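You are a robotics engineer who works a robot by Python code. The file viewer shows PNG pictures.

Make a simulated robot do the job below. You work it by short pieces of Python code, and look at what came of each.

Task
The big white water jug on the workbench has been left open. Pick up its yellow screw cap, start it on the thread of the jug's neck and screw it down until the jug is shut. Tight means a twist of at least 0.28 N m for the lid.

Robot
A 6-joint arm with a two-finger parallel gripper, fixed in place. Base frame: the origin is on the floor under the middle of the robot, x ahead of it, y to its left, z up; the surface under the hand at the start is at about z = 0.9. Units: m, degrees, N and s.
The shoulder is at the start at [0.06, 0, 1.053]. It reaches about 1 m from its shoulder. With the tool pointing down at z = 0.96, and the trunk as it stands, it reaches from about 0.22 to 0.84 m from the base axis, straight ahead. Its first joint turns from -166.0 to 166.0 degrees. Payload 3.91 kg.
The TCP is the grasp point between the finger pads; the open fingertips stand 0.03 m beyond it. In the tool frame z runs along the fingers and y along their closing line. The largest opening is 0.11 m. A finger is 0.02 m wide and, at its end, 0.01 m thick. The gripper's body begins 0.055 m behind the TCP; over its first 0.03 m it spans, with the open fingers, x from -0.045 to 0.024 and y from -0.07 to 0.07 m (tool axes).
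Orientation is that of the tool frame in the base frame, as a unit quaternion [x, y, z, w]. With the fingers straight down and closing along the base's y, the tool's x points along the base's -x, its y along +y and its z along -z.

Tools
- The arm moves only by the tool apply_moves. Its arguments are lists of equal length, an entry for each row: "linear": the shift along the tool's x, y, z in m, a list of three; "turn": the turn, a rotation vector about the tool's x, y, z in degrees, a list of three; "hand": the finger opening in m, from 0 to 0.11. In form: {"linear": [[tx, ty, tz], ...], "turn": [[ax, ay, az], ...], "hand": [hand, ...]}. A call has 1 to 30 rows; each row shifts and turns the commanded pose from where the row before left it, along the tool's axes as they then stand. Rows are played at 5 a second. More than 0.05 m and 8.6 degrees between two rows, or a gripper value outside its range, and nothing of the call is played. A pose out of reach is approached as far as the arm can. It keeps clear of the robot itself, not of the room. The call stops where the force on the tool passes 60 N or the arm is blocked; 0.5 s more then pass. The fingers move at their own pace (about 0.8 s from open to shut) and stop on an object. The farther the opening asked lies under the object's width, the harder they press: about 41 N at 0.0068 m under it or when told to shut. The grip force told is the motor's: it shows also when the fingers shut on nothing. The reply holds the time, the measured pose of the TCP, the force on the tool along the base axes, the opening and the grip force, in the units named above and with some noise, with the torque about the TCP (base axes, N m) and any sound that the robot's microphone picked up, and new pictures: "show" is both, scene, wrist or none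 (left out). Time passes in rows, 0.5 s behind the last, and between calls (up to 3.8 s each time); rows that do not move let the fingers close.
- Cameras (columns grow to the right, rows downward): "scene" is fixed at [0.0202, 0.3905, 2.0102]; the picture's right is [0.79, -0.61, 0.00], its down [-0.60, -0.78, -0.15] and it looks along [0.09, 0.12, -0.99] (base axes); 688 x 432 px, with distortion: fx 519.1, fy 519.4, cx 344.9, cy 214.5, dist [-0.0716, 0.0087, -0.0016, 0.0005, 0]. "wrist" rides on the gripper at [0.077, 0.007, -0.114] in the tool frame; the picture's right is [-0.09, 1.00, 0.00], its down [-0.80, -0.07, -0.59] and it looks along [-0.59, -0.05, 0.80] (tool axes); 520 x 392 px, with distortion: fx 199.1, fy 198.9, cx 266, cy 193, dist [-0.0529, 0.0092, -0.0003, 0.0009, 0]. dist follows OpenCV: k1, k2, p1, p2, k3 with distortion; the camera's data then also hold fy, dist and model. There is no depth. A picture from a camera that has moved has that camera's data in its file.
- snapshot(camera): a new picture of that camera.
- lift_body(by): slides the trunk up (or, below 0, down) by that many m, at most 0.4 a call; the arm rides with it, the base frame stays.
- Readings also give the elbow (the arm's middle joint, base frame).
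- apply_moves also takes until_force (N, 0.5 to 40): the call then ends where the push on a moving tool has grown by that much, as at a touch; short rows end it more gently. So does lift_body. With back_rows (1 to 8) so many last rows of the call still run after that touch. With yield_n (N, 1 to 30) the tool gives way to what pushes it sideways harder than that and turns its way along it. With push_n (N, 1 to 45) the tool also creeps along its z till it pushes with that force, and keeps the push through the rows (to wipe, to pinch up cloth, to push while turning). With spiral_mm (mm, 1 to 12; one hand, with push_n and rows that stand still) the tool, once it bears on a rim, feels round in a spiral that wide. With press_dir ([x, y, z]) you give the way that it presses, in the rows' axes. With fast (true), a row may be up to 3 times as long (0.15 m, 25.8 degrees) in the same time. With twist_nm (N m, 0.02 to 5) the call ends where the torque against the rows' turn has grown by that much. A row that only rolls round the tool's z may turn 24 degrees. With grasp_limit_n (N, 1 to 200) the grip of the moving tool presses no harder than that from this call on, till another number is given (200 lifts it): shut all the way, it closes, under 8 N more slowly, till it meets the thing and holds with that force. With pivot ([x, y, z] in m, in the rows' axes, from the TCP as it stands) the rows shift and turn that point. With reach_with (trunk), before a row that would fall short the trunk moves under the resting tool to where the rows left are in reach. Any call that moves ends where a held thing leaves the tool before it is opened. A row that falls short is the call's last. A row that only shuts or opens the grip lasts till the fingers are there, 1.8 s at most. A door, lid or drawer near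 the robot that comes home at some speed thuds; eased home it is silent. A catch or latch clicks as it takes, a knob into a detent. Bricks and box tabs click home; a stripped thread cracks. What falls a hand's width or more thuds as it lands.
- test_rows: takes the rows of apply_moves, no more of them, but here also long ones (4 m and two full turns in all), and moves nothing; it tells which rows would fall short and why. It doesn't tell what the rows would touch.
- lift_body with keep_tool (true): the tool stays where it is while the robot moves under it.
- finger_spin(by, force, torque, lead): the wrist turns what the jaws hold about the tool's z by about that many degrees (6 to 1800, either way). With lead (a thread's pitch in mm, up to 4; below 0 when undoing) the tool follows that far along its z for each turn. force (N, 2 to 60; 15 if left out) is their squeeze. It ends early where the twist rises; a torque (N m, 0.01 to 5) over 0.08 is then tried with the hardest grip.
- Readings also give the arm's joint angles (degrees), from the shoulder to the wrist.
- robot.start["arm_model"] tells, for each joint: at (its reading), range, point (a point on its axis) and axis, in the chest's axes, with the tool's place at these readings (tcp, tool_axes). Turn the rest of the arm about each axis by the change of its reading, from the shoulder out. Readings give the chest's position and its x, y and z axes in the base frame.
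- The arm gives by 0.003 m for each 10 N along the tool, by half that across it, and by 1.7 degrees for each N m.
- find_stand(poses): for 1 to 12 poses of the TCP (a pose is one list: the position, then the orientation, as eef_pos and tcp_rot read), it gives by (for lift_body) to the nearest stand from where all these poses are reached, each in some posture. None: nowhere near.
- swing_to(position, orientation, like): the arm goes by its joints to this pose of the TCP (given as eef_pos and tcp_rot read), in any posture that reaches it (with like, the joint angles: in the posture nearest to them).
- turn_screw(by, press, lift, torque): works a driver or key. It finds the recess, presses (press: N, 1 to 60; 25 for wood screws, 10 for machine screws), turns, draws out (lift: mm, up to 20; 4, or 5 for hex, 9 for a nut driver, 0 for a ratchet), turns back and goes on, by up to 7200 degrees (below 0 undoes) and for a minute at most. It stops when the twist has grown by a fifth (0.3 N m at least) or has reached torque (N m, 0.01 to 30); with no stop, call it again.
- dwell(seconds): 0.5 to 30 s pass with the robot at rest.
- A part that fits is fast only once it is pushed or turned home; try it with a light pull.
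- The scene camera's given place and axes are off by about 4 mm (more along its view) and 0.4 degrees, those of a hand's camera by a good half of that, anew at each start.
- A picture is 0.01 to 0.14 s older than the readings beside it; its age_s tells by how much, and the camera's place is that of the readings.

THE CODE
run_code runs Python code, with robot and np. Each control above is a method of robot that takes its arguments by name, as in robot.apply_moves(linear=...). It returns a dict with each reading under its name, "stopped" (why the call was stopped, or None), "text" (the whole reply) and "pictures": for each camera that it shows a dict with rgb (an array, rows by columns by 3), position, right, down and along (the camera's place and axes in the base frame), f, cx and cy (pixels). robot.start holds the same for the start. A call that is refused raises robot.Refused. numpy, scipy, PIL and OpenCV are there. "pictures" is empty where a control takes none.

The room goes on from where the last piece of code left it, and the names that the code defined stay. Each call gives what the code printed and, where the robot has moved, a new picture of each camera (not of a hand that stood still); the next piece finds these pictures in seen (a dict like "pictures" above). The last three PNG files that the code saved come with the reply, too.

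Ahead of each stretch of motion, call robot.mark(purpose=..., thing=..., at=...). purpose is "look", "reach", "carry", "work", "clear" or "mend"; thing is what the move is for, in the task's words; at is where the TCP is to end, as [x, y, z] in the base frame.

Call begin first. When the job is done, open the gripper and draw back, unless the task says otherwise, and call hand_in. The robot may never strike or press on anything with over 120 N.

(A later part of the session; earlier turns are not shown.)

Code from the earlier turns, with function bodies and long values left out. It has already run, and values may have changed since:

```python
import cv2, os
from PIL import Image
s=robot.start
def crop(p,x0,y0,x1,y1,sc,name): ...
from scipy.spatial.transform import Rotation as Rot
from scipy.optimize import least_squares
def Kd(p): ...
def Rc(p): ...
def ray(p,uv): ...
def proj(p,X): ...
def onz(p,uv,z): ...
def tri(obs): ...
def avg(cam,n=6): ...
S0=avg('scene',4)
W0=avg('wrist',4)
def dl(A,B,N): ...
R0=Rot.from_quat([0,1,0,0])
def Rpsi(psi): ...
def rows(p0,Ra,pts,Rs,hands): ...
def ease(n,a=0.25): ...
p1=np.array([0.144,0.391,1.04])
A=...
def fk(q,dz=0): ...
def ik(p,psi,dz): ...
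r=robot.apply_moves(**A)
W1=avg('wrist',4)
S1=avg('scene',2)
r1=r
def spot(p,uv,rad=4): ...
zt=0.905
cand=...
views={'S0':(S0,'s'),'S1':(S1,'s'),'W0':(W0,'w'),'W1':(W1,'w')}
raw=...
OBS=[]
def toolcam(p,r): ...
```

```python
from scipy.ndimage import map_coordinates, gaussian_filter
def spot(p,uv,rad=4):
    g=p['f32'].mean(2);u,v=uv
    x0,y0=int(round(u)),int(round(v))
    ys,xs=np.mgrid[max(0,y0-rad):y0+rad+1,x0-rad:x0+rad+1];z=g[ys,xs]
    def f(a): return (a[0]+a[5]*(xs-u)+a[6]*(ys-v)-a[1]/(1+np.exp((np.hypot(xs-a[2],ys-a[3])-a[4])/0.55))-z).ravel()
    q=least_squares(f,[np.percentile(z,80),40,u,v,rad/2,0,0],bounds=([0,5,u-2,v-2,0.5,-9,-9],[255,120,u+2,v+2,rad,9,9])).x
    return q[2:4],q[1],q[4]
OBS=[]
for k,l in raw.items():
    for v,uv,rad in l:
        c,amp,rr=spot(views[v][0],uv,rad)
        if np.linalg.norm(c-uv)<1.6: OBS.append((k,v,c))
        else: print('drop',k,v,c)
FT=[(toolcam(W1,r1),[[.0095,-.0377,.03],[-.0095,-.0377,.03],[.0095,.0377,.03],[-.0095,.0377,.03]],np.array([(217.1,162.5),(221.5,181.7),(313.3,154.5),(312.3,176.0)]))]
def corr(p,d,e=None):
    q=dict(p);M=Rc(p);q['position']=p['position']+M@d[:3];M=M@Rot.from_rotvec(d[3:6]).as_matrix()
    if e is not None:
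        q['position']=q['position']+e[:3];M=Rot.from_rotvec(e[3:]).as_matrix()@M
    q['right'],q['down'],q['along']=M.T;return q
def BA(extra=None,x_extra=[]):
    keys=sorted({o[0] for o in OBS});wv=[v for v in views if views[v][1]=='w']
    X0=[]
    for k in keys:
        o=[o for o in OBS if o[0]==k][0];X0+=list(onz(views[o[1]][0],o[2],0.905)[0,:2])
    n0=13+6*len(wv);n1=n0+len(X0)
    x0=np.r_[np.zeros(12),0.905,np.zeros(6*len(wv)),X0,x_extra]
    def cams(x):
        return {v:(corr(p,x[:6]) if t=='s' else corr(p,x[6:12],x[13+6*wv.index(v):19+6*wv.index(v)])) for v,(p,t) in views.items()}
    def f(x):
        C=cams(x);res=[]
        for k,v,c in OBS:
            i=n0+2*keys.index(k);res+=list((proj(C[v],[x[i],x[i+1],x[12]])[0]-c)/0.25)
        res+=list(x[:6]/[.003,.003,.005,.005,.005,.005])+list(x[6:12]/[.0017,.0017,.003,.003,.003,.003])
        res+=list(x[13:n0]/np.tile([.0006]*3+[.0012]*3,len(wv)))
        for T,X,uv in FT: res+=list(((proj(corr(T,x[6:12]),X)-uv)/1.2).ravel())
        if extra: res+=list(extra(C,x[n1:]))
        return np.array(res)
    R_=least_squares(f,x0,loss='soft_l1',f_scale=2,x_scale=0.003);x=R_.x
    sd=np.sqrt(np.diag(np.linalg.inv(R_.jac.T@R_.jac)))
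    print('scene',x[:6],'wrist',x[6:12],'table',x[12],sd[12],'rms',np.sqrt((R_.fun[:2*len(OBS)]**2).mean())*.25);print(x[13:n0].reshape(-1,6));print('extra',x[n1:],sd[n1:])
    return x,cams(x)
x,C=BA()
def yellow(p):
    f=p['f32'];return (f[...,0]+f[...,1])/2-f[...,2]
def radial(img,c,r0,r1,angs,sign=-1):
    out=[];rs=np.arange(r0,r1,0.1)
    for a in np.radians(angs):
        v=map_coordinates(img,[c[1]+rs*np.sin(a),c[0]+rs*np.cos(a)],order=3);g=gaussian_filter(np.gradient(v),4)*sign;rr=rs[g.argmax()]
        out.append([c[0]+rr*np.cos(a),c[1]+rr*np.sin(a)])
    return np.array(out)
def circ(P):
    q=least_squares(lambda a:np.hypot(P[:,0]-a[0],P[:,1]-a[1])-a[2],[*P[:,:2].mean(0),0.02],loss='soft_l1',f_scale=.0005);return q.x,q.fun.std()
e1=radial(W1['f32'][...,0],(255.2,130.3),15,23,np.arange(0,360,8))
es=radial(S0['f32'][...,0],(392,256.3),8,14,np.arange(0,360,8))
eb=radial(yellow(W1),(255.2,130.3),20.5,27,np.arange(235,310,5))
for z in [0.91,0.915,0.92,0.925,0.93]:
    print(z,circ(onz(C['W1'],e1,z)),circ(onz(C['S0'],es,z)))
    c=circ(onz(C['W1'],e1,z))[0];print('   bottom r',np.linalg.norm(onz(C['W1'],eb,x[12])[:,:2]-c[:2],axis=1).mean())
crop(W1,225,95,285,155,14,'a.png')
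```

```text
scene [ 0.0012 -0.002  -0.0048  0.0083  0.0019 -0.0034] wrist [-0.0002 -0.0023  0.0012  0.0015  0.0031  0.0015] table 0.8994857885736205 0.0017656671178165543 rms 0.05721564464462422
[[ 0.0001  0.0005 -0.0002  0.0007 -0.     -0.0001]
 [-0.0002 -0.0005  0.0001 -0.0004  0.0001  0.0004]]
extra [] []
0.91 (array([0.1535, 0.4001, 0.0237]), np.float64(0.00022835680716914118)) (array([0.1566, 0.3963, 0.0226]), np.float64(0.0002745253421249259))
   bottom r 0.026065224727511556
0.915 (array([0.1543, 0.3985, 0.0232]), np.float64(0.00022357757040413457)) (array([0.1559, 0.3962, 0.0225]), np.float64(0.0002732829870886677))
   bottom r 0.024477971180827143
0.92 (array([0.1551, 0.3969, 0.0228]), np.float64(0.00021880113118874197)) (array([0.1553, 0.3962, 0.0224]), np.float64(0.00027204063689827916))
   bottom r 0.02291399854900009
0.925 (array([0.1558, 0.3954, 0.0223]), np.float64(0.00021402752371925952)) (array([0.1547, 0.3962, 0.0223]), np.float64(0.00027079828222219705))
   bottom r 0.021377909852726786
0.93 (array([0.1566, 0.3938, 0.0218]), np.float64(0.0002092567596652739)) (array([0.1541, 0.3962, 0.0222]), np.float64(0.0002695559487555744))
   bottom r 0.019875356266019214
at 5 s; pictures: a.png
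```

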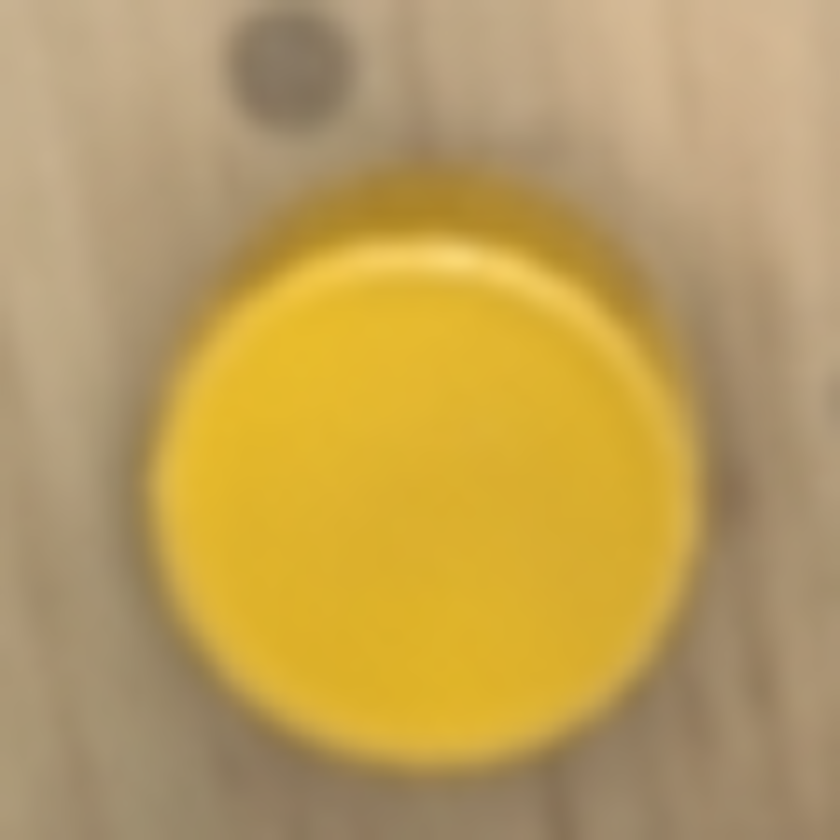

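```python
def pose(r): return np.array(r['eef_pos']),Rot.from_quat(r['tcp_rot'])
robot.mark(purpose='reach',thing='yellow screw cap',at=[0.1552,0.3965,0.934])
pa,Ra=pose(r1);pb=np.array([0.1555,0.3965,0.953])
u=ease(6,0.3)
A=rows(pa,Rpsi(-130),[pa+(pb-pa)*np.array([1-(1-t)**2,1-(1-t)**2,t]) for t in u],[Rpsi(-130)]*6,[0.075-0.009*min(1,2*t) for t in u])
r2=r=robot.apply_moves(**A);print(r['text'])
W2=avg('wrist',4);S2=avg('scene',2)
crop(W2,180,90,350,230,6,'a.png')
```

```text
time_s: 6.7
eef_pos: [0.1542, 0.3963, 0.9508]
tcp_rot: [0.906, -0.423, 0.001, 0.002]
force: [-0.3, 0.3, 0.0]
ft_torque: [-0.03, 0.01, -0.04]
width: 0.0664
grasp_force: 0.0
joint angles: [-85.7, 31.3, 0.0, 103.5, 0.1, 45.3, -44.4]
elbow: [0.0744, 0.1813, 1.4463]
joints allow a turn about the tool's z of: [210.0, -120.0]
trunk travel left (down, up): [-0.468, 0.072]
chest position: [0.0002, 0.0017, 1.0536]
chest axes: [[1.0, 0.0, 0.0003], [0.0, 1.0, -0.0015], [-0.0003, 0.0015, 1.0]]
at 7 s; pictures: scene, wrist, a.png
```

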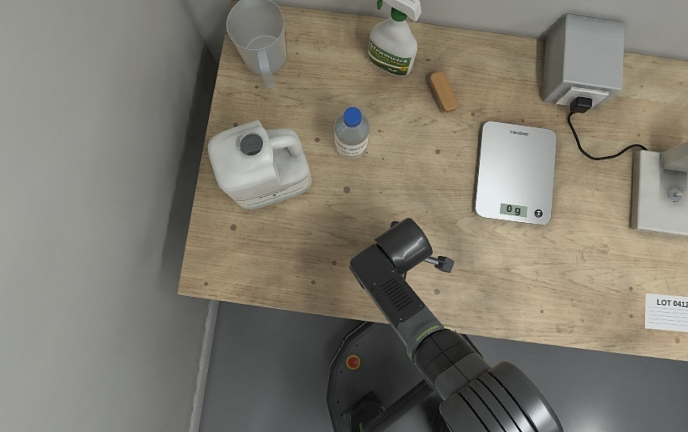

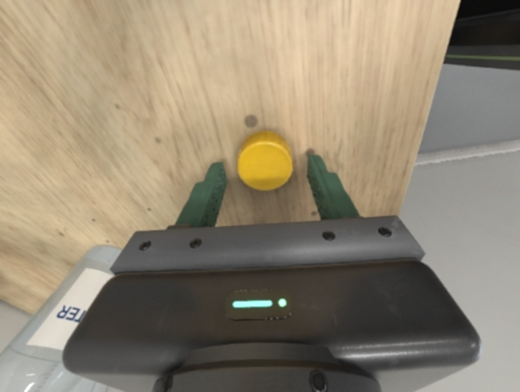

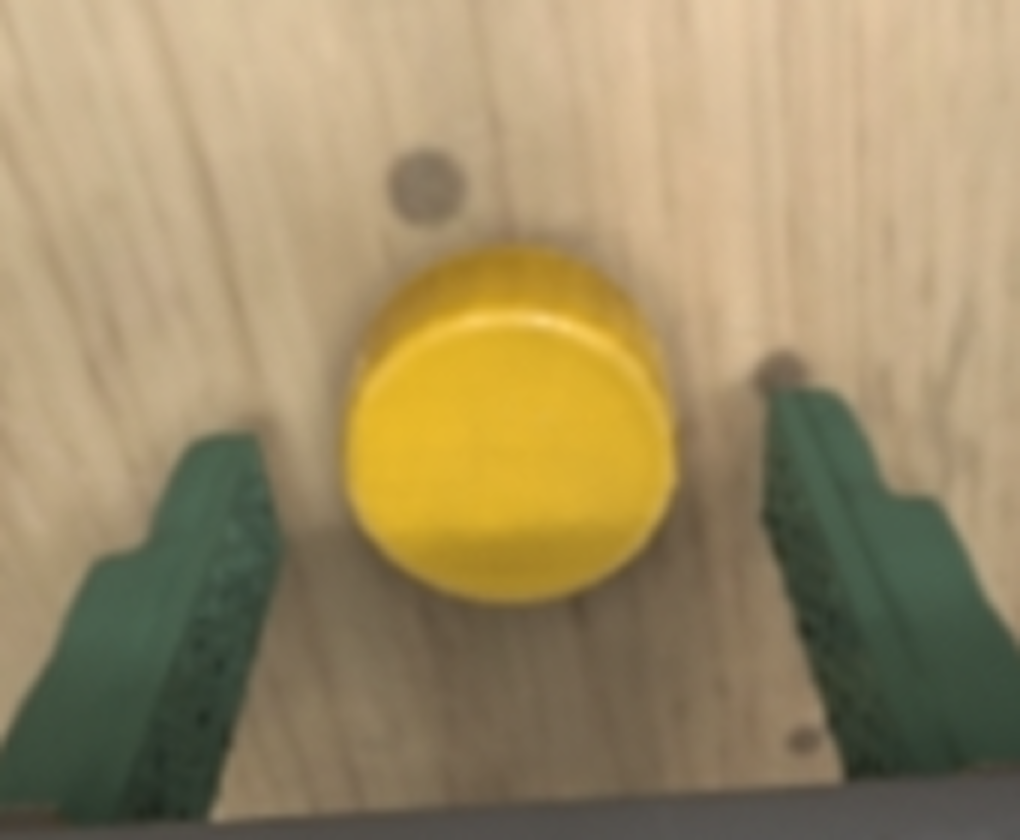

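```python
views['W2']=(W2,'w')
for k,uv,rad in [('a',(250.7,120.7),8),('c',(313.5,212.8),3),('m',(118,105),4)]:
    c,amp,rr=spot(W2,uv,rad);print(k,c)
    if k!='m':OBS.append((k,'W2',c))
    else:
        c1,_,_=spot(W1,(179.4,113.2),3);print(c1);OBS+= [('m','W1',c1),('m','W2',c)]
x,C=BA()
def edge_on(p,img,ctr,z,rad,angs,dr=0.003,sign=-1):
    out=[];rs=np.linspace(rad-dr,rad+dr,81)
    for a in np.radians(angs):
        uv=proj(p,np.c_[ctr[0]+rs*np.cos(a),ctr[1]+rs*np.sin(a),np.full(81,z)])
        v=map_coordinates(img,[uv[:,1],uv[:,0]],order=3);g=gaussian_filter(np.gradient(v),3);g=np.abs(g) if sign==0 else g*sign
        out.append(uv[g.argmax()])
    return np.array(out)
e2=edge_on(C['W2'],yellow(W2),(0.1552,0.3965),0.921,0.0228,np.arange(40,225,6))
e2b=edge_on(C['W2'],W2['f32'][...,0],(0.1552,0.3965),0.921,0.0228,np.arange(250,375,6))
eb2=edge_on(C['W2'],yellow(W2),(0.1552,0.3965),0.8995,0.0228,np.arange(250,375,6))
for z in [0.917,0.919,0.921,0.923]:
    print(z,circ(onz(C['W2'],np.r_[e2,e2b],z)),circ(onz(C['W1'],e1,z))[0])
print(circ(onz(C['W2'],eb2,x[12])))
for i in range(3):
    q=robot.snapshot(camera='wrist');print({k:v for k,v in q.items() if k!='pictures'},q['pictures']['wrist']['position'])
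```

```text
a [250.4217 120.6252]
c [312.5598 213.7065]
m [116.8243 105.8989]
[179.4708 113.4832]
scene [ 0.0012 -0.0016 -0.0013  0.0089  0.0026 -0.0024] wrist [-0.0001 -0.0025  0.0021 -0.      0.0039  0.0017] table 0.9020541828707854 0.0018479880101349901 rms 3.939812558316598
[[ 0.0003  0.0005 -0.0001  0.0009 -0.0003 -0.0005]
 [ 0.0004 -0.0006  0.0019 -0.0001 -0.0008 -0.0011]
 [-0.0011  0.     -0.0015 -0.0002  0.0012  0.0033]]
extra [] []
0.917 (array([0.1523, 0.399 , 0.0226]), np.float64(0.00013535781095556497)) [0.1547 0.3987 0.0232]
0.919 (array([0.153 , 0.3981, 0.0223]), np.float64(0.00013347291659374032)) [0.155  0.3981 0.023 ]
0.921 (array([0.1536, 0.3972, 0.022 ]), np.float64(0.00013158816444032784)) [0.1553 0.3975 0.0228]
0.923 (array([0.1542, 0.3963, 0.0216]), np.float64(0.00012970355817765742)) [0.1556 0.3968 0.0226]
(array([0.154 , 0.3968, 0.0225]), np.float64(6.699052689173561e-05))
{'stopped': None, 'text': 'taken', 'taken': ''} [0.199  0.3342 1.0655]
{'stopped': None, 'text': 'taken', 'taken': ''} [0.199  0.3342 1.0655]
{'stopped': None, 'text': 'taken', 'taken': ''} [0.199  0.3342 1.0655]
at 7 s; pictures: none, as the robot has not moved
```

```python
OBS=[o for o in OBS if o[0]!='m' and not(o[0]=='c' and o[1]=='W2')]
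OBS.append(('c','W2',np.array([313.5,212.9])))
x,C=BA()
Xm=onz(C['W1'],(179.47,113.48),x[12]);um=proj(C['W2'],Xm)[0];print(um,spot(W2,um,4))
OBS+=[('m','W1',np.array([179.47,113.48])),('m','W2',spot(W2,um,4)[0])]
x,C=BA()
for z in [0.917,0.919,0.921,0.923]:
    print(z,circ(onz(C['W2'],np.r_[e2,e2b],z)),circ(onz(C['W1'],e1,z))[0])
print(circ(onz(C['W2'],eb2,x[12])))
```

```text
scene [ 0.0011 -0.002  -0.0057  0.0086  0.0016 -0.0036] wrist [-0.0002 -0.0024  0.0006  0.0011  0.0037  0.0013] table 0.8995732934516212 0.0015557376201041071 rms 0.07163211572290508
[[ 0.0001  0.0005 -0.0002  0.0009  0.0001 -0.0001]
 [-0.0004  0.0001 -0.0001  0.0001  0.0002  0.0002]
 [ 0.0003 -0.0007  0.0002 -0.0003  0.      0.0003]]
extra [] []
[156.5538 139.6504] (array([157.4979, 139.9584]), np.float64(32.71012241860392), np.float64(2.8374515351668097))
scene [ 0.001  -0.0021 -0.0064  0.0085  0.0014 -0.0037] wrist [-0.0002 -0.0024  0.0004  0.0014  0.0036  0.0013] table 0.8992690168776507 0.0015554385783713 rms 0.0688617812055298
[[ 0.      0.0005 -0.0002  0.0009  0.0001 -0.    ]
 [-0.0005  0.0002 -0.0003  0.0001  0.0003  0.0003]
 [ 0.0004 -0.0009  0.0004 -0.0003 -0.0002  0.0001]]
extra [] []
0.917 (array([0.1539, 0.3989, 0.0231]), np.float64(0.00013467538790727895)) [0.1544 0.3983 0.0231]
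0.919 (array([0.1545, 0.398 , 0.0228]), np.float64(0.0001328428334427028)) [0.1547 0.3977 0.0229]
0.921 (array([0.1552, 0.397 , 0.0224]), np.float64(0.00013101040024833955)) [0.155  0.397  0.0227]
0.923 (array([0.1558, 0.3961, 0.0221]), np.float64(0.00012917808730887934)) [0.1553 0.3964 0.0225]
(array([0.1549, 0.3976, 0.0234]), np.float64(6.9253229306156e-05))
at 7 s; pictures: none, as the robot has not moved
```

```python
pa,Ra=pose(r2);pb=np.array([0.1549,0.3971,0.934])
A=rows(pa,Rpsi(-130),[pa+(pb-pa)*t for t in [0.45,0.85,1,1,1]],[Rpsi(-130)]*5,[0.062,0.058,0.058,0,0])
r3=r=robot.apply_moves(**A);print(r['text'])
W3=avg('wrist',4)
crop(W3,180,100,350,240,6,'a.png')
```

```text
time_s: 8.5
eef_pos: [0.1546, 0.3966, 0.9356]
tcp_rot: [0.906, -0.423, 0.001, 0.002]
force: [0.4, 0.6, 1.9]
mean force: [-0.01, 0.38, 1.47]
ft_torque: [0.05, 0.04, 0.02]
width: 0.0463
grasp_force: 41.2
joint angles: [-85.6, 33.5, 0.0, 103.9, 0.0, 42.7, -44.4]
elbow: [0.0722, 0.1941, 1.4405]
joints allow a turn about the tool's z of: [210.0, -120.0]
trunk travel left (down, up): [-0.468, 0.072]
chest position: [0.0003, 0.0017, 1.0536]
chest axes: [[1.0, 0.0, 0.0003], [0.0, 1.0, -0.0015], [-0.0003, 0.0015, 1.0]]
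at 9 s; pictures: scene, wrist, a.png
```

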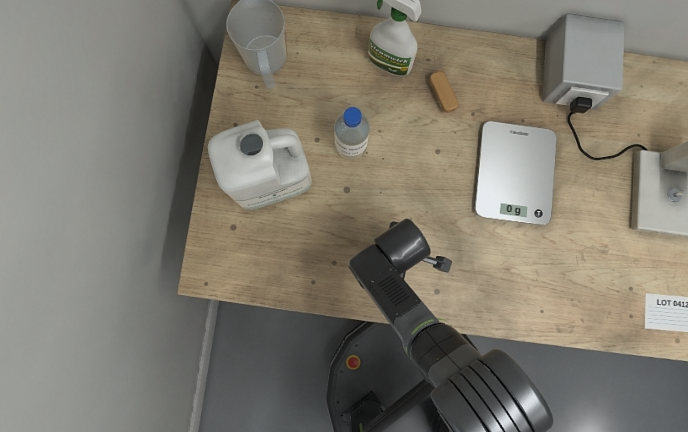

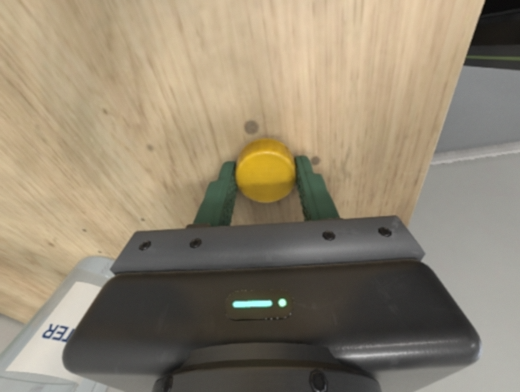

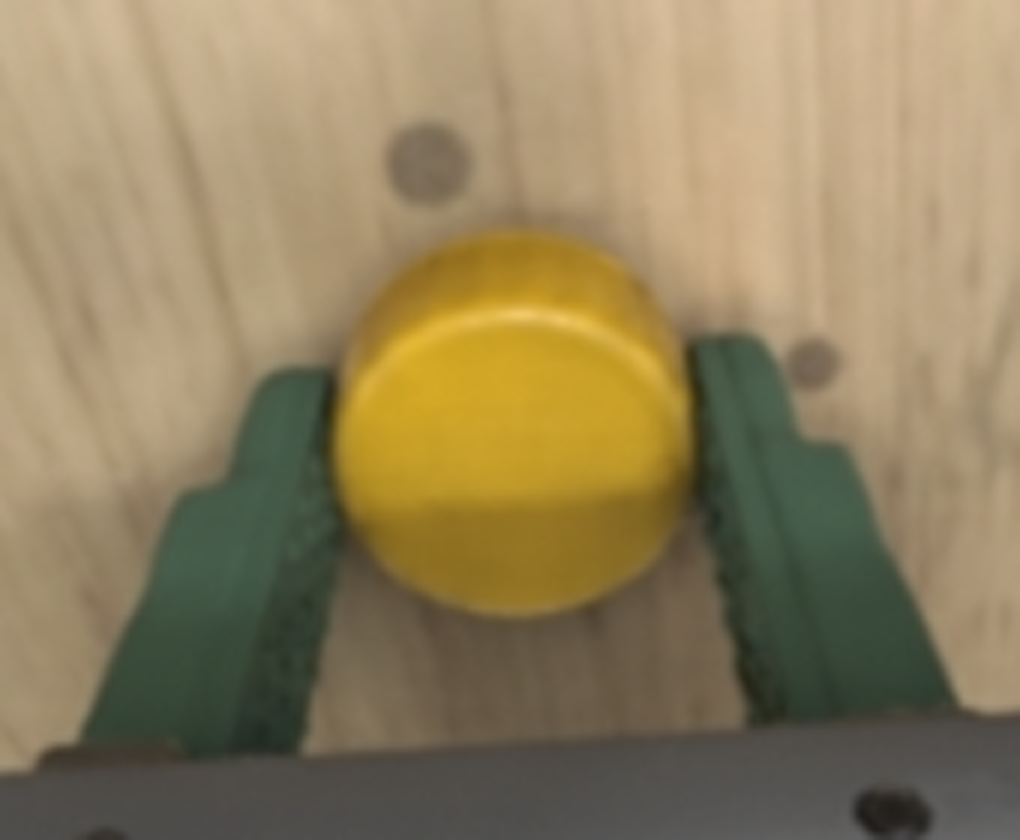

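```python
gS=S0['f32'].mean(2);gW=W0['f32'].mean(2)
eS=radial(gS,(251,144),8,14,np.arange(-30,140,6),sign=1)
def pts(l,x0,y0,sc): return np.array(l)/sc+[x0-.5,y0-.5]
eWi=pts([(320,520),(335,455),(370,400),(420,345),(480,297),(540,270),(585,262),(335,565)],450,90,12)
eWo=pts([(690,300),(697,345),(685,410),(650,465),(600,518),(550,555)],450,90,12)
def f(a):
    o=[]
    for c,e,rr in [(C['S0'],eS,a[3]),(C['W0'],eWi,a[3]),(C['W0'],eWo,a[4])]:
        o+=list(np.linalg.norm(onz(c,e,a[2])[:,:2]-a[:2],axis=1)-rr)
    return np.array(o)
q=least_squares(f,[0.05,0.68,1.17,0.019,0.021]);print(q.x,q.fun.std());NK=q.x
def ring(c,z,rad,n=72):
    a=np.linspace(0,2*np.pi,n);return np.c_[c[0]+rad*np.cos(a),c[1]+rad*np.sin(a),np.full(n,z)]
def over(p,box,sc,curves,name):
    x0,y0,x1,y1=box
    im=cv2.resize(p['rgb'][y0:y1,x0:x1],None,fx=sc,fy=sc,interpolation=cv2.INTER_CUBIC)
    for uv,col in curves:
        for a in uv: cv2.circle(im,(int(round((a[0]-x0+.5)*sc)),int(round((a[1]-y0+.5)*sc))),1,col,-1)
    Image.fromarray(im).save(name)
over(S0,(225,118,280,173),14,[(proj(C['S0'],ring(NK,NK[2],NK[i])),(255,0,0)) for i in (3,4)],'a.png')
over(W0,(450,90,520,160),12,[(proj(C['W0'],ring(NK,NK[2],NK[i])),(255,0,0)) for i in (3,4)],'b.png')
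print('bottle top',tri([(C['S0'],(352.4,115.5)),(C['W0'],(400,197.5))]))
```

```text
[0.0533 0.6966 1.1556 0.021  0.0222] 0.0004076380213570329
bottle top (array([0.2376, 0.6486, 1.0895]), [array([-0.8561, -0.1877]), array([-0.7016,  0.3808])])
at 9 s; pictures: a.png, b.png
```

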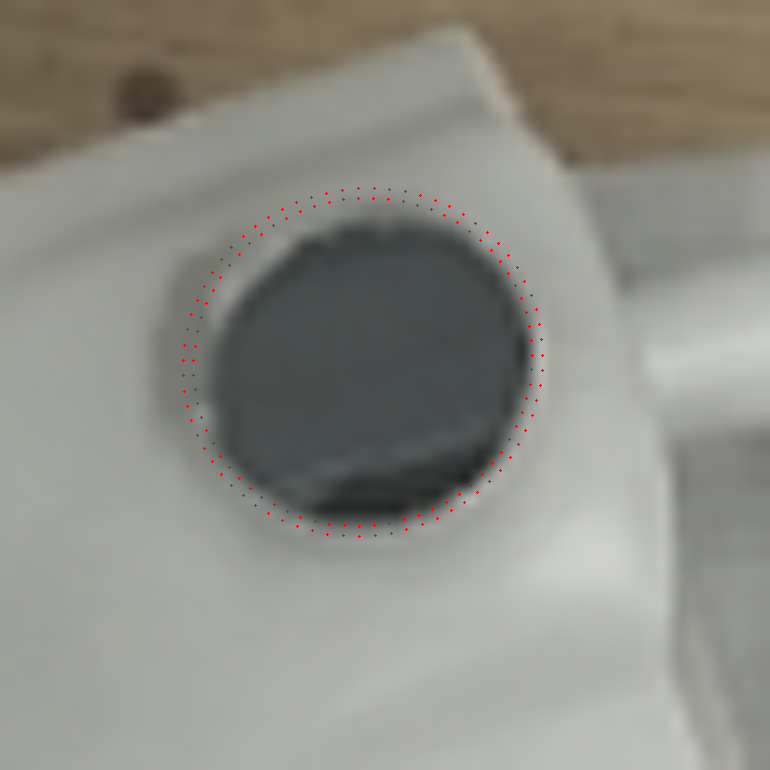

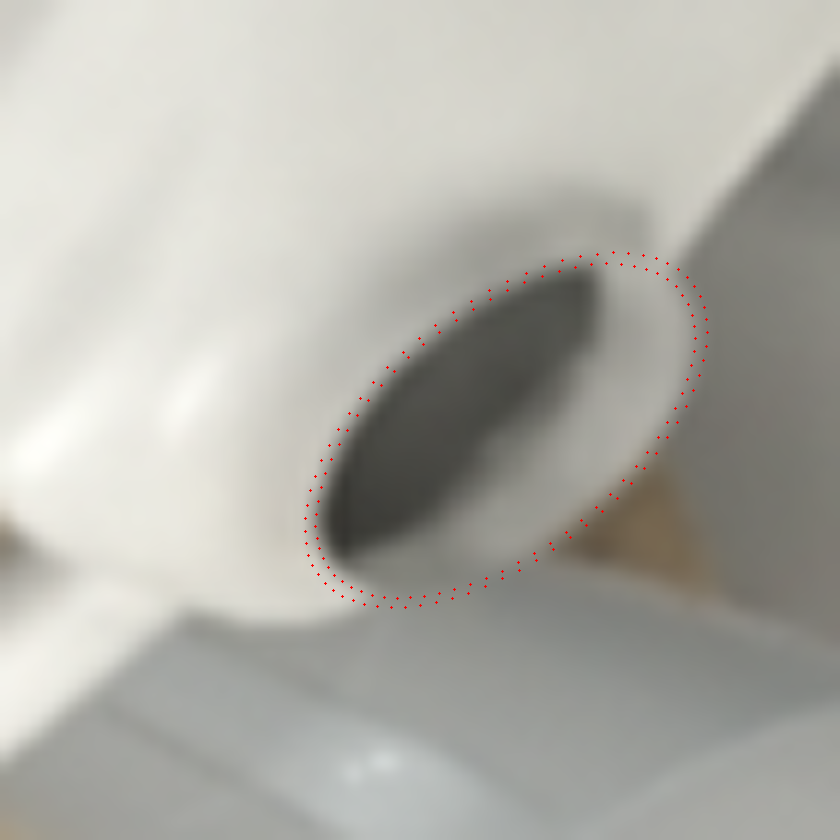

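```python
print(ik(np.array([0.053,0.696,1.21]),-260,0.07))
robot.mark(purpose='carry',thing='yellow screw cap',at=[0.053,0.695,1.19])
r=robot.lift_body(by=0.07);print(r['text'])
pa,Ra=pose(r)
def bez(Pp,t):
    Pp=[np.array(a,float) for a in Pp]
    while len(Pp)>1: Pp=[a+(b-a)*t for a,b in zip(Pp,Pp[1:])]
    return Pp[0]
u=ease(20,0.2)
A=rows(pa,Rpsi(-130),[bez([pa,(0.15,0.41,1.20),(0.11,0.5,1.27),(0.062,0.66,1.24)],t) for t in u],[Rpsi(-130-130*t) for t in u],[0]*20)
t=robot.test_rows(**A)['text'];print(t)
if 'every row' in t and r['width']>0.04:
    r4=r=robot.apply_moves(**A);print(r['text'])
    W4=avg('wrist',6);S4=avg('scene',2)
    crop(W4,180,50,350,220,6,'a.png')
```

```text
(array([ -95.9,   56.3,   24. ,    0. ,   99.7, -164.1]), 0.0)
time_s: 9.9
eef_pos: [0.1562, 0.3974, 1.0044]
tcp_rot: [0.906, -0.423, 0.001, 0.002]
force: [0.1, 0.1, 0.2]
ft_torque: [0.0, 0.02, 0.07]
width: 0.0459
grasp_force: 39.5
joint angles: [-85.6, 33.5, 0.0, 104.0, 0.0, 42.7, -44.4]
elbow: [0.0742, 0.1965, 1.5108]
trunk travel left (down, up): [-0.538, 0.002]
chest position: [-0.0006, 0.0017, 1.1225]
chest axes: [[1.0, 0.0, 0.0003], [0.0, 1.0, -0.0015], [-0.0003, 0.0015, 1.0]]
every row is in reach
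time_s: 14.5
eef_pos: [0.0604, 0.6586, 1.2401]
tcp_rot: [0.764, 0.645, 0.0, 0.0]
force: [-1.6, -0.3, 0.4]
ft_torque: [0.02, 0.02, 0.03]
width: 0.0459
grasp_force: 39.5
joint angles: [-95.5, 48.5, 0.0, 33.2, 0.0, 98.1, -164.7]
elbow: [0.0328, 0.2889, 1.4458]
joints allow a turn about the tool's z of: [330.0, 0.0]
trunk travel left (down, up): [-0.538, 0.002]
chest position: [-0.0017, 0.0015, 1.1223]
chest axes: [[1.0, 0.0, 0.0007], [0.0, 1.0, -0.0023], [-0.0007, 0.0023, 1.0]]
at 14 s; pictures: scene, wrist, a.png
```

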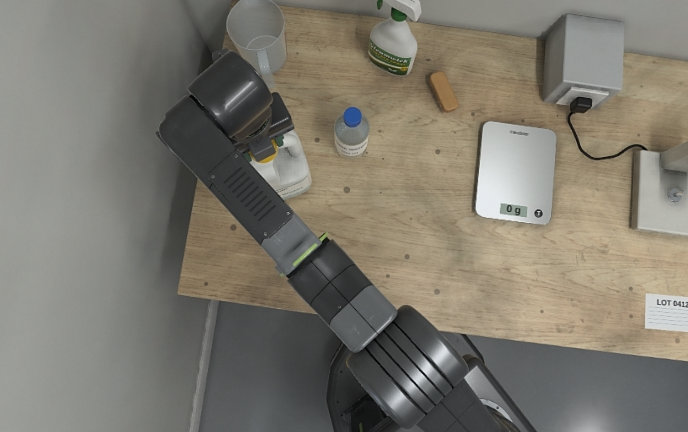

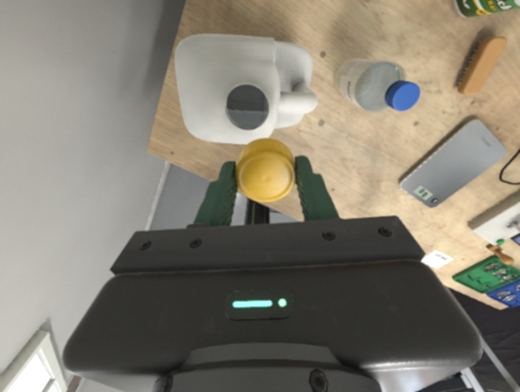

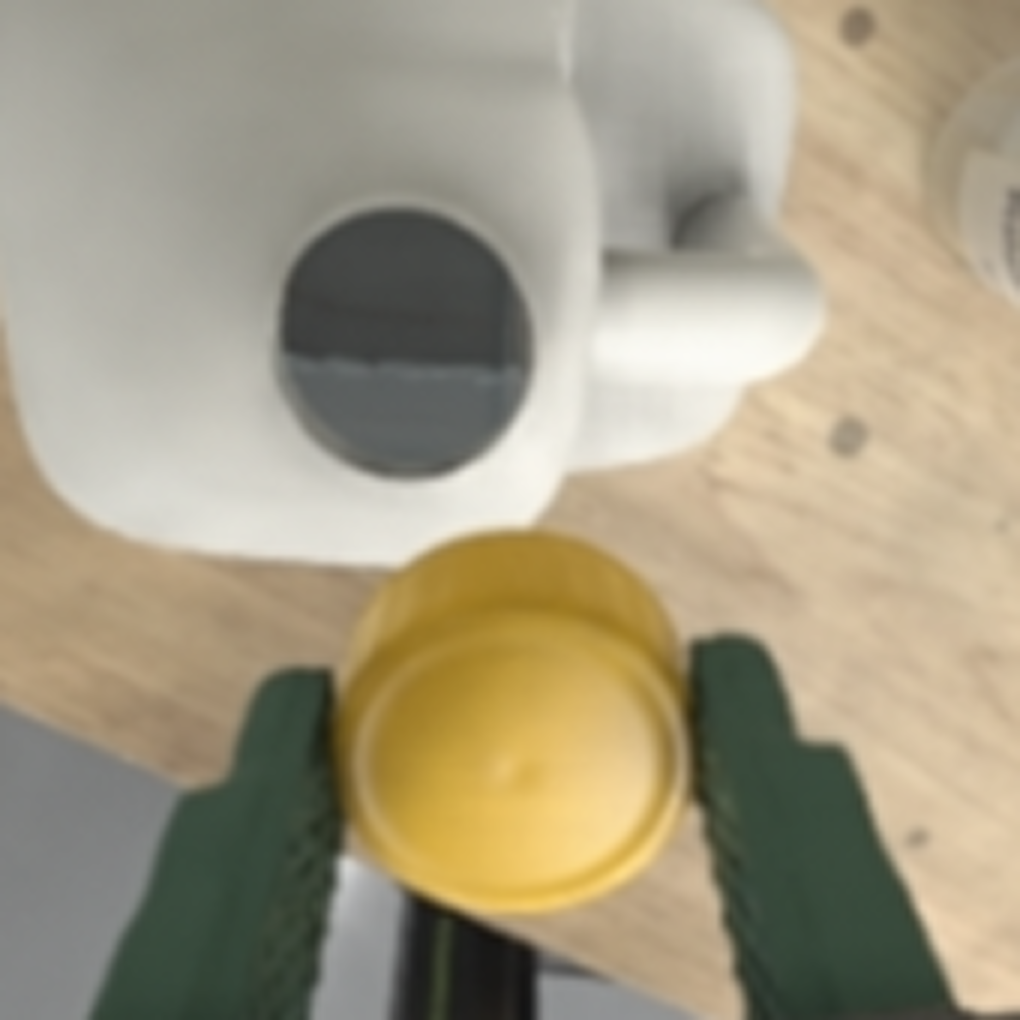

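```python
views['W4']=(W4,'w')
cw=corr(W4,x[6:12])
for k,rad in [('f',5),('g',5),('k',3)]:
    o=[o for o in OBS if o[0]==k][0];uv=proj(cw,onz(C[o[1]],o[2],x[12]))[0];c=spot(W4,uv,rad);print(k,uv,c);OBS.append((k,'W4',c[0]))
g4=W4['f32'].mean(2)
ang=np.arange(0,360,6)
e4=radial(g4,(247,106.5),18,25,ang,sign=1)
print(np.linalg.norm(e4-(247,106.5),axis=1).round(1))
x,C=BA()
for z in [1.15,1.155,1.16,1.165]:
    P4=onz(C['W4'],e4,z);c=circ(P4);print(z,c,circ(onz(C['S0'],eS,z)))
print(((np.linalg.norm(P4[:,:2]-c[0][:2],axis=1)-c[0][2])*1000).round(2))
print(C['W4']['position'])
im=W4['f32'][72:142,212:282]
im=cv2.resize(im,None,fx=13,fy=13,interpolation=cv2.INTER_CUBIC)
Image.fromarray(np.clip(im,0,255).astype(np.uint8)).save('a.png')
```

```text
f [321.3029 121.8545] (array([320.8984, 122.4986]), np.float64(48.08264500673553), np.float64(3.28167413380301))
g [322.8571  53.3201] (array([322.3994,  53.9568]), np.float64(53.56727188464093), np.float64(2.9832977218572205))
k [346.6621 136.733 ] (array([346.2304, 137.5205]), np.float64(21.154671685490516), np.float64(0.9724070040513498))
[21.4 21.6 21.8 22.  22.2 22.2 22.4 22.5 22.7 22.9 22.9 23.  23.1 23.2
 23.1 23.  23.  22.8 22.8 22.6 22.5 22.5 22.4 22.4 22.2 22.1 22.3 22.4
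 22.4 20.6 20.8 21.1 21.3 21.5 22.  22.3 22.6 22.7 22.8 22.7 22.8 22.7
 22.7 22.5 22.4 22.3 22.1 22.  21.9 21.6 21.5 21.3 21.2 21.2 21.  20.8
 21.  21.2 21.2 21.4]
scene [ 0.0012 -0.002  -0.0059  0.0082  0.0012 -0.0044] wrist [-0.0001 -0.0023  0.0003  0.0019  0.0043  0.0005] table 0.8996206782516345 0.0013803900430315466 rms 0.07127919524612948
[[ 0.0001  0.0003 -0.0002  0.0005 -0.     -0.0002]
 [-0.0007  0.0002 -0.0003  0.0001  0.0005  0.0003]
 [ 0.0002 -0.0009  0.0005 -0.0003 -0.      0.0001]
 [ 0.0002  0.0002 -0.0001  0.0004 -0.0003  0.0003]]
extra [] []
1.15 (array([0.0514, 0.6952, 0.0212]), np.float64(0.0003311176696949475)) (array([0.0532, 0.6976, 0.0207]), np.float64(0.0001606912847784966))
1.155 (array([0.0521, 0.6962, 0.0207]), np.float64(0.00032284097528166496)) (array([0.053 , 0.6959, 0.0206]), np.float64(0.00015976317781125286))
1.16 (array([0.0528, 0.6972, 0.0202]), np.float64(0.00031457132137067983)) (array([0.0528, 0.6941, 0.0205]), np.float64(0.00015883508644243537))
1.165 (array([0.0535, 0.6982, 0.0196]), np.float64(0.0003063090251160874)) (array([0.0527, 0.6923, 0.0203]), np.float64(0.0001579070121442034))
[-0.01  0.03  0.06  0.07  0.08 -0.1  -0.1  -0.17 -0.13 -0.07 -0.16 -0.13
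 -0.06  0.04 -0.02 -0.04  0.05 -0.03  0.1   0.04  0.07  0.2   0.21  0.31
  0.19  0.15  0.37  0.47  0.45 -1.24 -1.09 -0.87 -0.75 -0.65 -0.29 -0.11
  0.07  0.09  0.13  0.04  0.12  0.07  0.12  0.04  0.06  0.08  0.05  0.09
  0.14  0.02  0.05 -0.01 -0.01  0.06 -0.07 -0.22 -0.06  0.08  0.01  0.1 ]
[0.0809 0.7363 1.3543]
at 14 s; pictures: a.png
```

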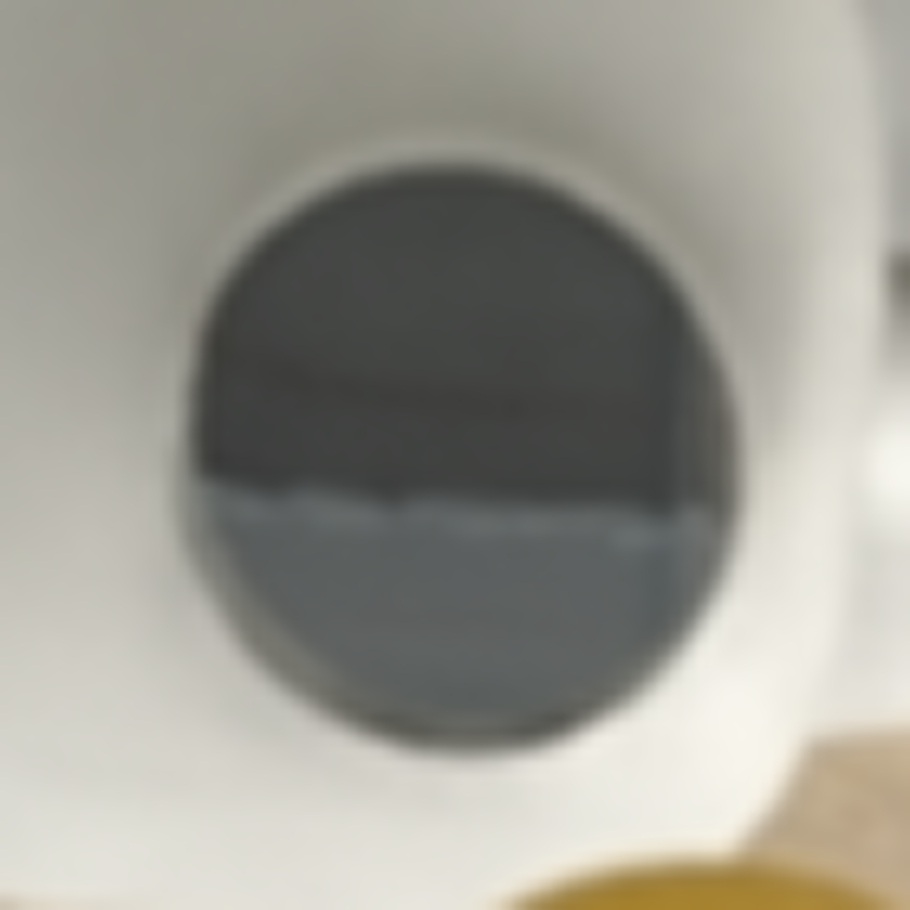

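```python
e4g=e4[[i for i in range(60) if not 26<=i<=34]]
def ex(C,a):
    o=[]
    for c,e,rr,sg in [(C['S0'],eS,a[3],.001),(C['W0'],eWi,a[3],.001),(C['W0'],eWo,a[3]+.0012,.001),(C['W4'],e4g,a[3],.0004)]:
        o+=list((np.linalg.norm(onz(c,e,a[2])[:,:2]-a[:2],axis=1)-rr)/sg)
    return o
x,C=BA(ex,[0.052,0.696,1.155,0.0206]);NK=x[-4:]
Ts=[toolcam(p,rr) for p,rr in [(W0,s),(W1,r1),(W2,r2),(W3,r3),(W4,r4)]]
TC=dict(Ts[0])
for k in ['position','right','down','along']: TC[k]=np.mean([t[k] for t in Ts],0)
print(TC['position'],[t['position'] for t in Ts])
TCc=corr(TC,x[6:12])
def capfit(W):
    et=edge_on(TCc,yellow(W),(0,0),0.0165,0.023,np.arange(110,251,7))
    eb=edge_on(TCc,yellow(W),(0,0),0.036,0.023,np.arange(-60,61,6))
    f=lambda a: np.r_[np.linalg.norm(onz(TCc,et,0.0165)[:,:2]-a[:2],axis=1)-a[2],np.linalg.norm(onz(TCc,eb,0.036)[:,:2]-a[:2],axis=1)-a[2]]
    q=least_squares(f,[0,0,.023],loss='soft_l1',f_scale=.0003)
    return q.x,q.fun.std(),circ(onz(TCc,eb,0.036))[0]
print(capfit(W3),capfit(W4))
print('nub',onz(TCc,(180+515/6-.5,50+770/6-.5),0.015))
def tcp_from(W):
    Rw=Rc(W)@Rc(TC).T;return W['position']-Rw@TC['position'],Rot.from_matrix(Rw)
for W in (W3,W4):
    p_,R_=tcp_from(W);print(p_,R_.as_matrix()[:,2],(R0.inv()*R_).as_euler('zyx',degrees=True))
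```

```text
scene [-0.0007 -0.0022 -0.0068  0.0079  0.0027 -0.0055] wrist [ 0.0001 -0.0023  0.0002  0.0019  0.0038 -0.0005] table 0.8995164699698478 0.0013140478532590477 rms 0.07007691445428277
[[ 0.      0.0004 -0.0002  0.0005 -0.     -0.0001]
 [-0.0007  0.0002 -0.0003  0.      0.0006  0.0004]
 [ 0.0002 -0.0009  0.0005 -0.0003 -0.      0.0001]
 [ 0.0003  0.0001 -0.      0.0005 -0.0001  0.0004]]
extra [0.0522 0.6963 1.1556 0.0207] [0.0007 0.0007 0.0012 0.0001]
[ 0.0776  0.0067 -0.1142] [array([ 0.0775,  0.0071, -0.1133]), array([ 0.0781,  0.0079, -0.1137]), array([ 0.0768,  0.0058, -0.1144]), array([ 0.0773,  0.0058, -0.1137]), array([ 0.0782,  0.007 , -0.1159])]
(array([-0.0008, -0.0002,  0.0235]), np.float64(0.0002795092533986569), array([-0.0007, -0.0002,  0.0235])) (array([-0.0008, -0.0002,  0.0237]), np.float64(0.00018587681787936633), array([-0.0009, -0.0002,  0.0239]))
nub [[-0.0003 -0.0001  0.015 ]]
[0.1552 0.3975 0.9352] [ 0.0008 -0.0032 -1.    ] [-129.9466   -0.0479    0.1845]
[0.0607 0.6593 1.2417] [ 0.0004  0.0007 -1.    ] [99.7333 -0.0208 -0.0426]
at 14 s; pictures: none, as the robot has not moved
```

```python
pa=np.array([0.0605,0.6591,1.2409]);pb=np.array([0.0522,0.6966,1.204]);PS=-260.2
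u=ease(5,0.3)
A=rows(pa,Rpsi(PS),[pa+(pb-pa)*np.array([1-(1-t)**1.5,1-(1-t)**1.5,t]) for t in u],[Rpsi(PS)]*5,[0]*5)
r5=r=robot.apply_moves(**A);print(r['text'])
W5=avg('wrist',6);S5=avg('scene',4)
print(tcp_from(W5)[0])
c5=corr(W5,x[6:12])
over(W5,(215,100,315,215),9,[(proj(c5,ring(NK,NK[2],NK[3])),(255,0,0))],'a.png')
crop(S5,200,90,320,210,8,'b.png')
```

```text
time_s: 16.0
eef_pos: [0.0521, 0.6972, 1.2026]
tcp_rot: [0.765, 0.644, 0.0, 0.0]
force: [-0.6, -0.1, 0.0]
ft_torque: [0.05, 0.0, -0.02]
width: 0.0459
grasp_force: 39.4
joint angles: [-95.9, 55.7, 0.0, 25.8, 0.0, 98.3, -164.3]
elbow: [0.0274, 0.3269, 1.406]
joints allow a turn about the tool's z of: [330.0, 0.0]
trunk travel left (down, up): [-0.538, 0.002]
chest position: [-0.0017, 0.0019, 1.1223]
chest axes: [[1.0, 0.0, 0.0007], [0.0, 1.0, -0.0026], [-0.0007, 0.0026, 1.0]]
[0.053  0.6976 1.2032]
at 16 s; pictures: scene, wrist, a.png, b.png
```

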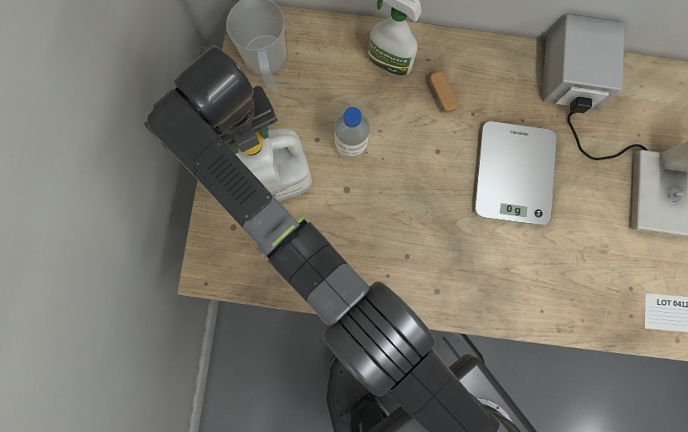

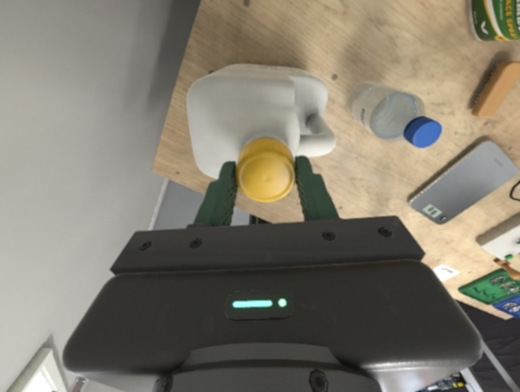

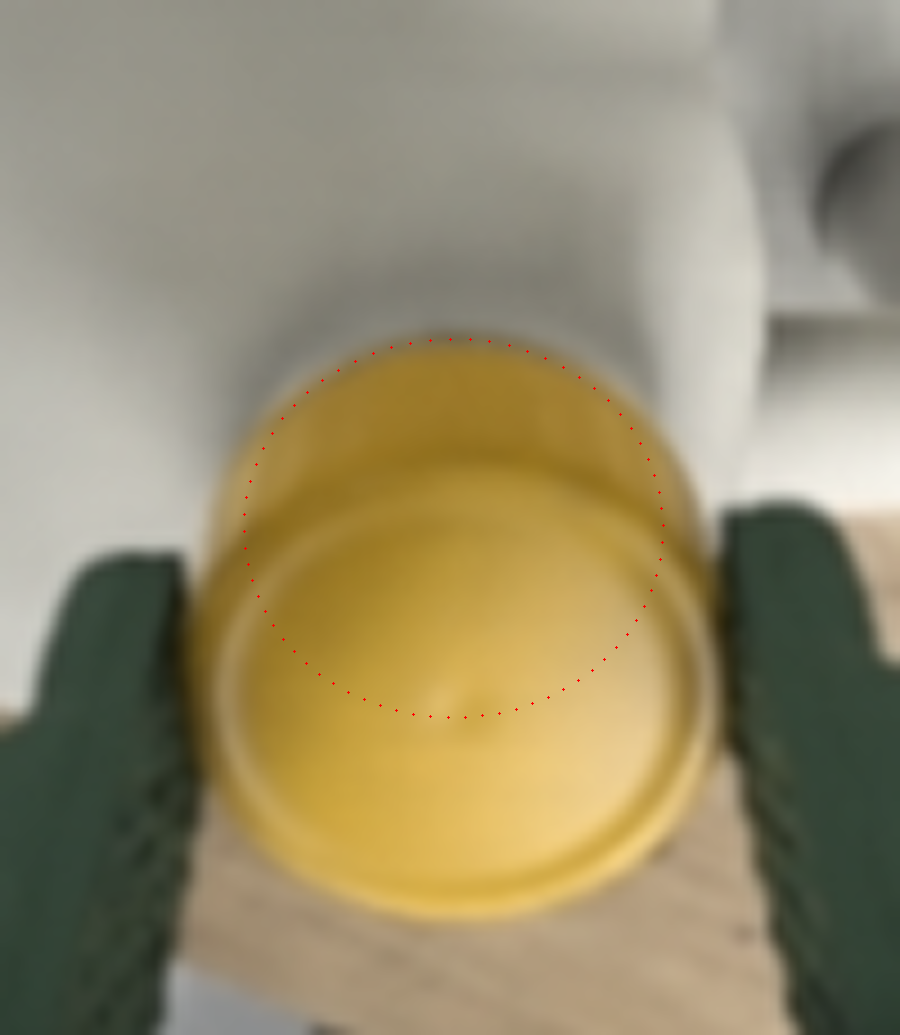

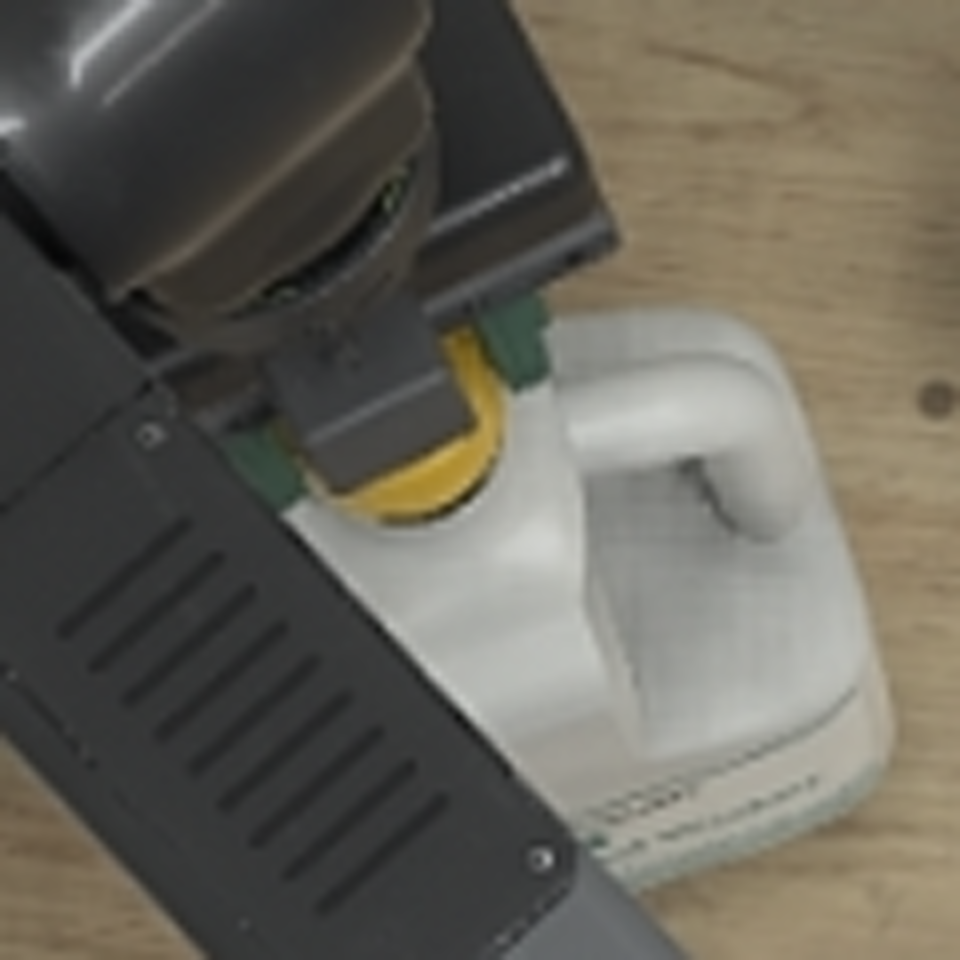

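```python
pa=np.array([0.0525,0.6973,1.203])
P_=[np.array([0.0523,0.6967,1.203-d]) for d in [0.004,0.008,0.011,0.013,0.015,0.017,0.019,0.021,0.023,0.025,0.027,0.029,0.031]]
A=rows(pa,Rpsi(PS),P_,[Rpsi(PS)]*len(P_),[0]*len(P_))
r6=r=robot.apply_moves(**A,until_force=5);print(r['text'])
W6=avg('wrist',6);S6=avg('scene',4)
print(tcp_from(W6)[0],capfit(W6))
crop(W6,215,100,315,215,9,'a.png')
crop(S6,200,90,320,210,8,'b.png')
```

```text
time_s: 17.9
eef_pos: [0.0521, 0.6957, 1.1886]
tcp_rot: [0.765, 0.644, 0.001, 0.0]
force: [-2.0, -1.5, -0.6]
ft_torque: [0.04, -0.23, -0.02]
width: 0.0459
grasp_force: 39.6
joint angles: [-96.0, 55.6, 0.0, 28.6, -0.1, 95.7, -164.2]
elbow: [0.0244, 0.3243, 1.4064]
joints allow a turn about the tool's z of: [330.0, 0.0]
trunk travel left (down, up): [-0.538, 0.002]
chest position: [-0.002, 0.0017, 1.1223]
chest axes: [[1.0, 0.0001, 0.001], [-0.0001, 1.0, -0.0024], [-0.001, 0.0024, 1.0]]
stopped in row 7: the force on the tool changed by as much as was asked; the commanded pose now lies on the row's line, as far along as the tool got
[0.0522 0.6968 1.188 ] (array([-0.0006, -0.0001,  0.0237]), np.float64(0.0001314652217006852), array([-0.0003, -0.0002,  0.0235]))
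at 18 s; pictures: scene, wrist, a.png, b.png
```

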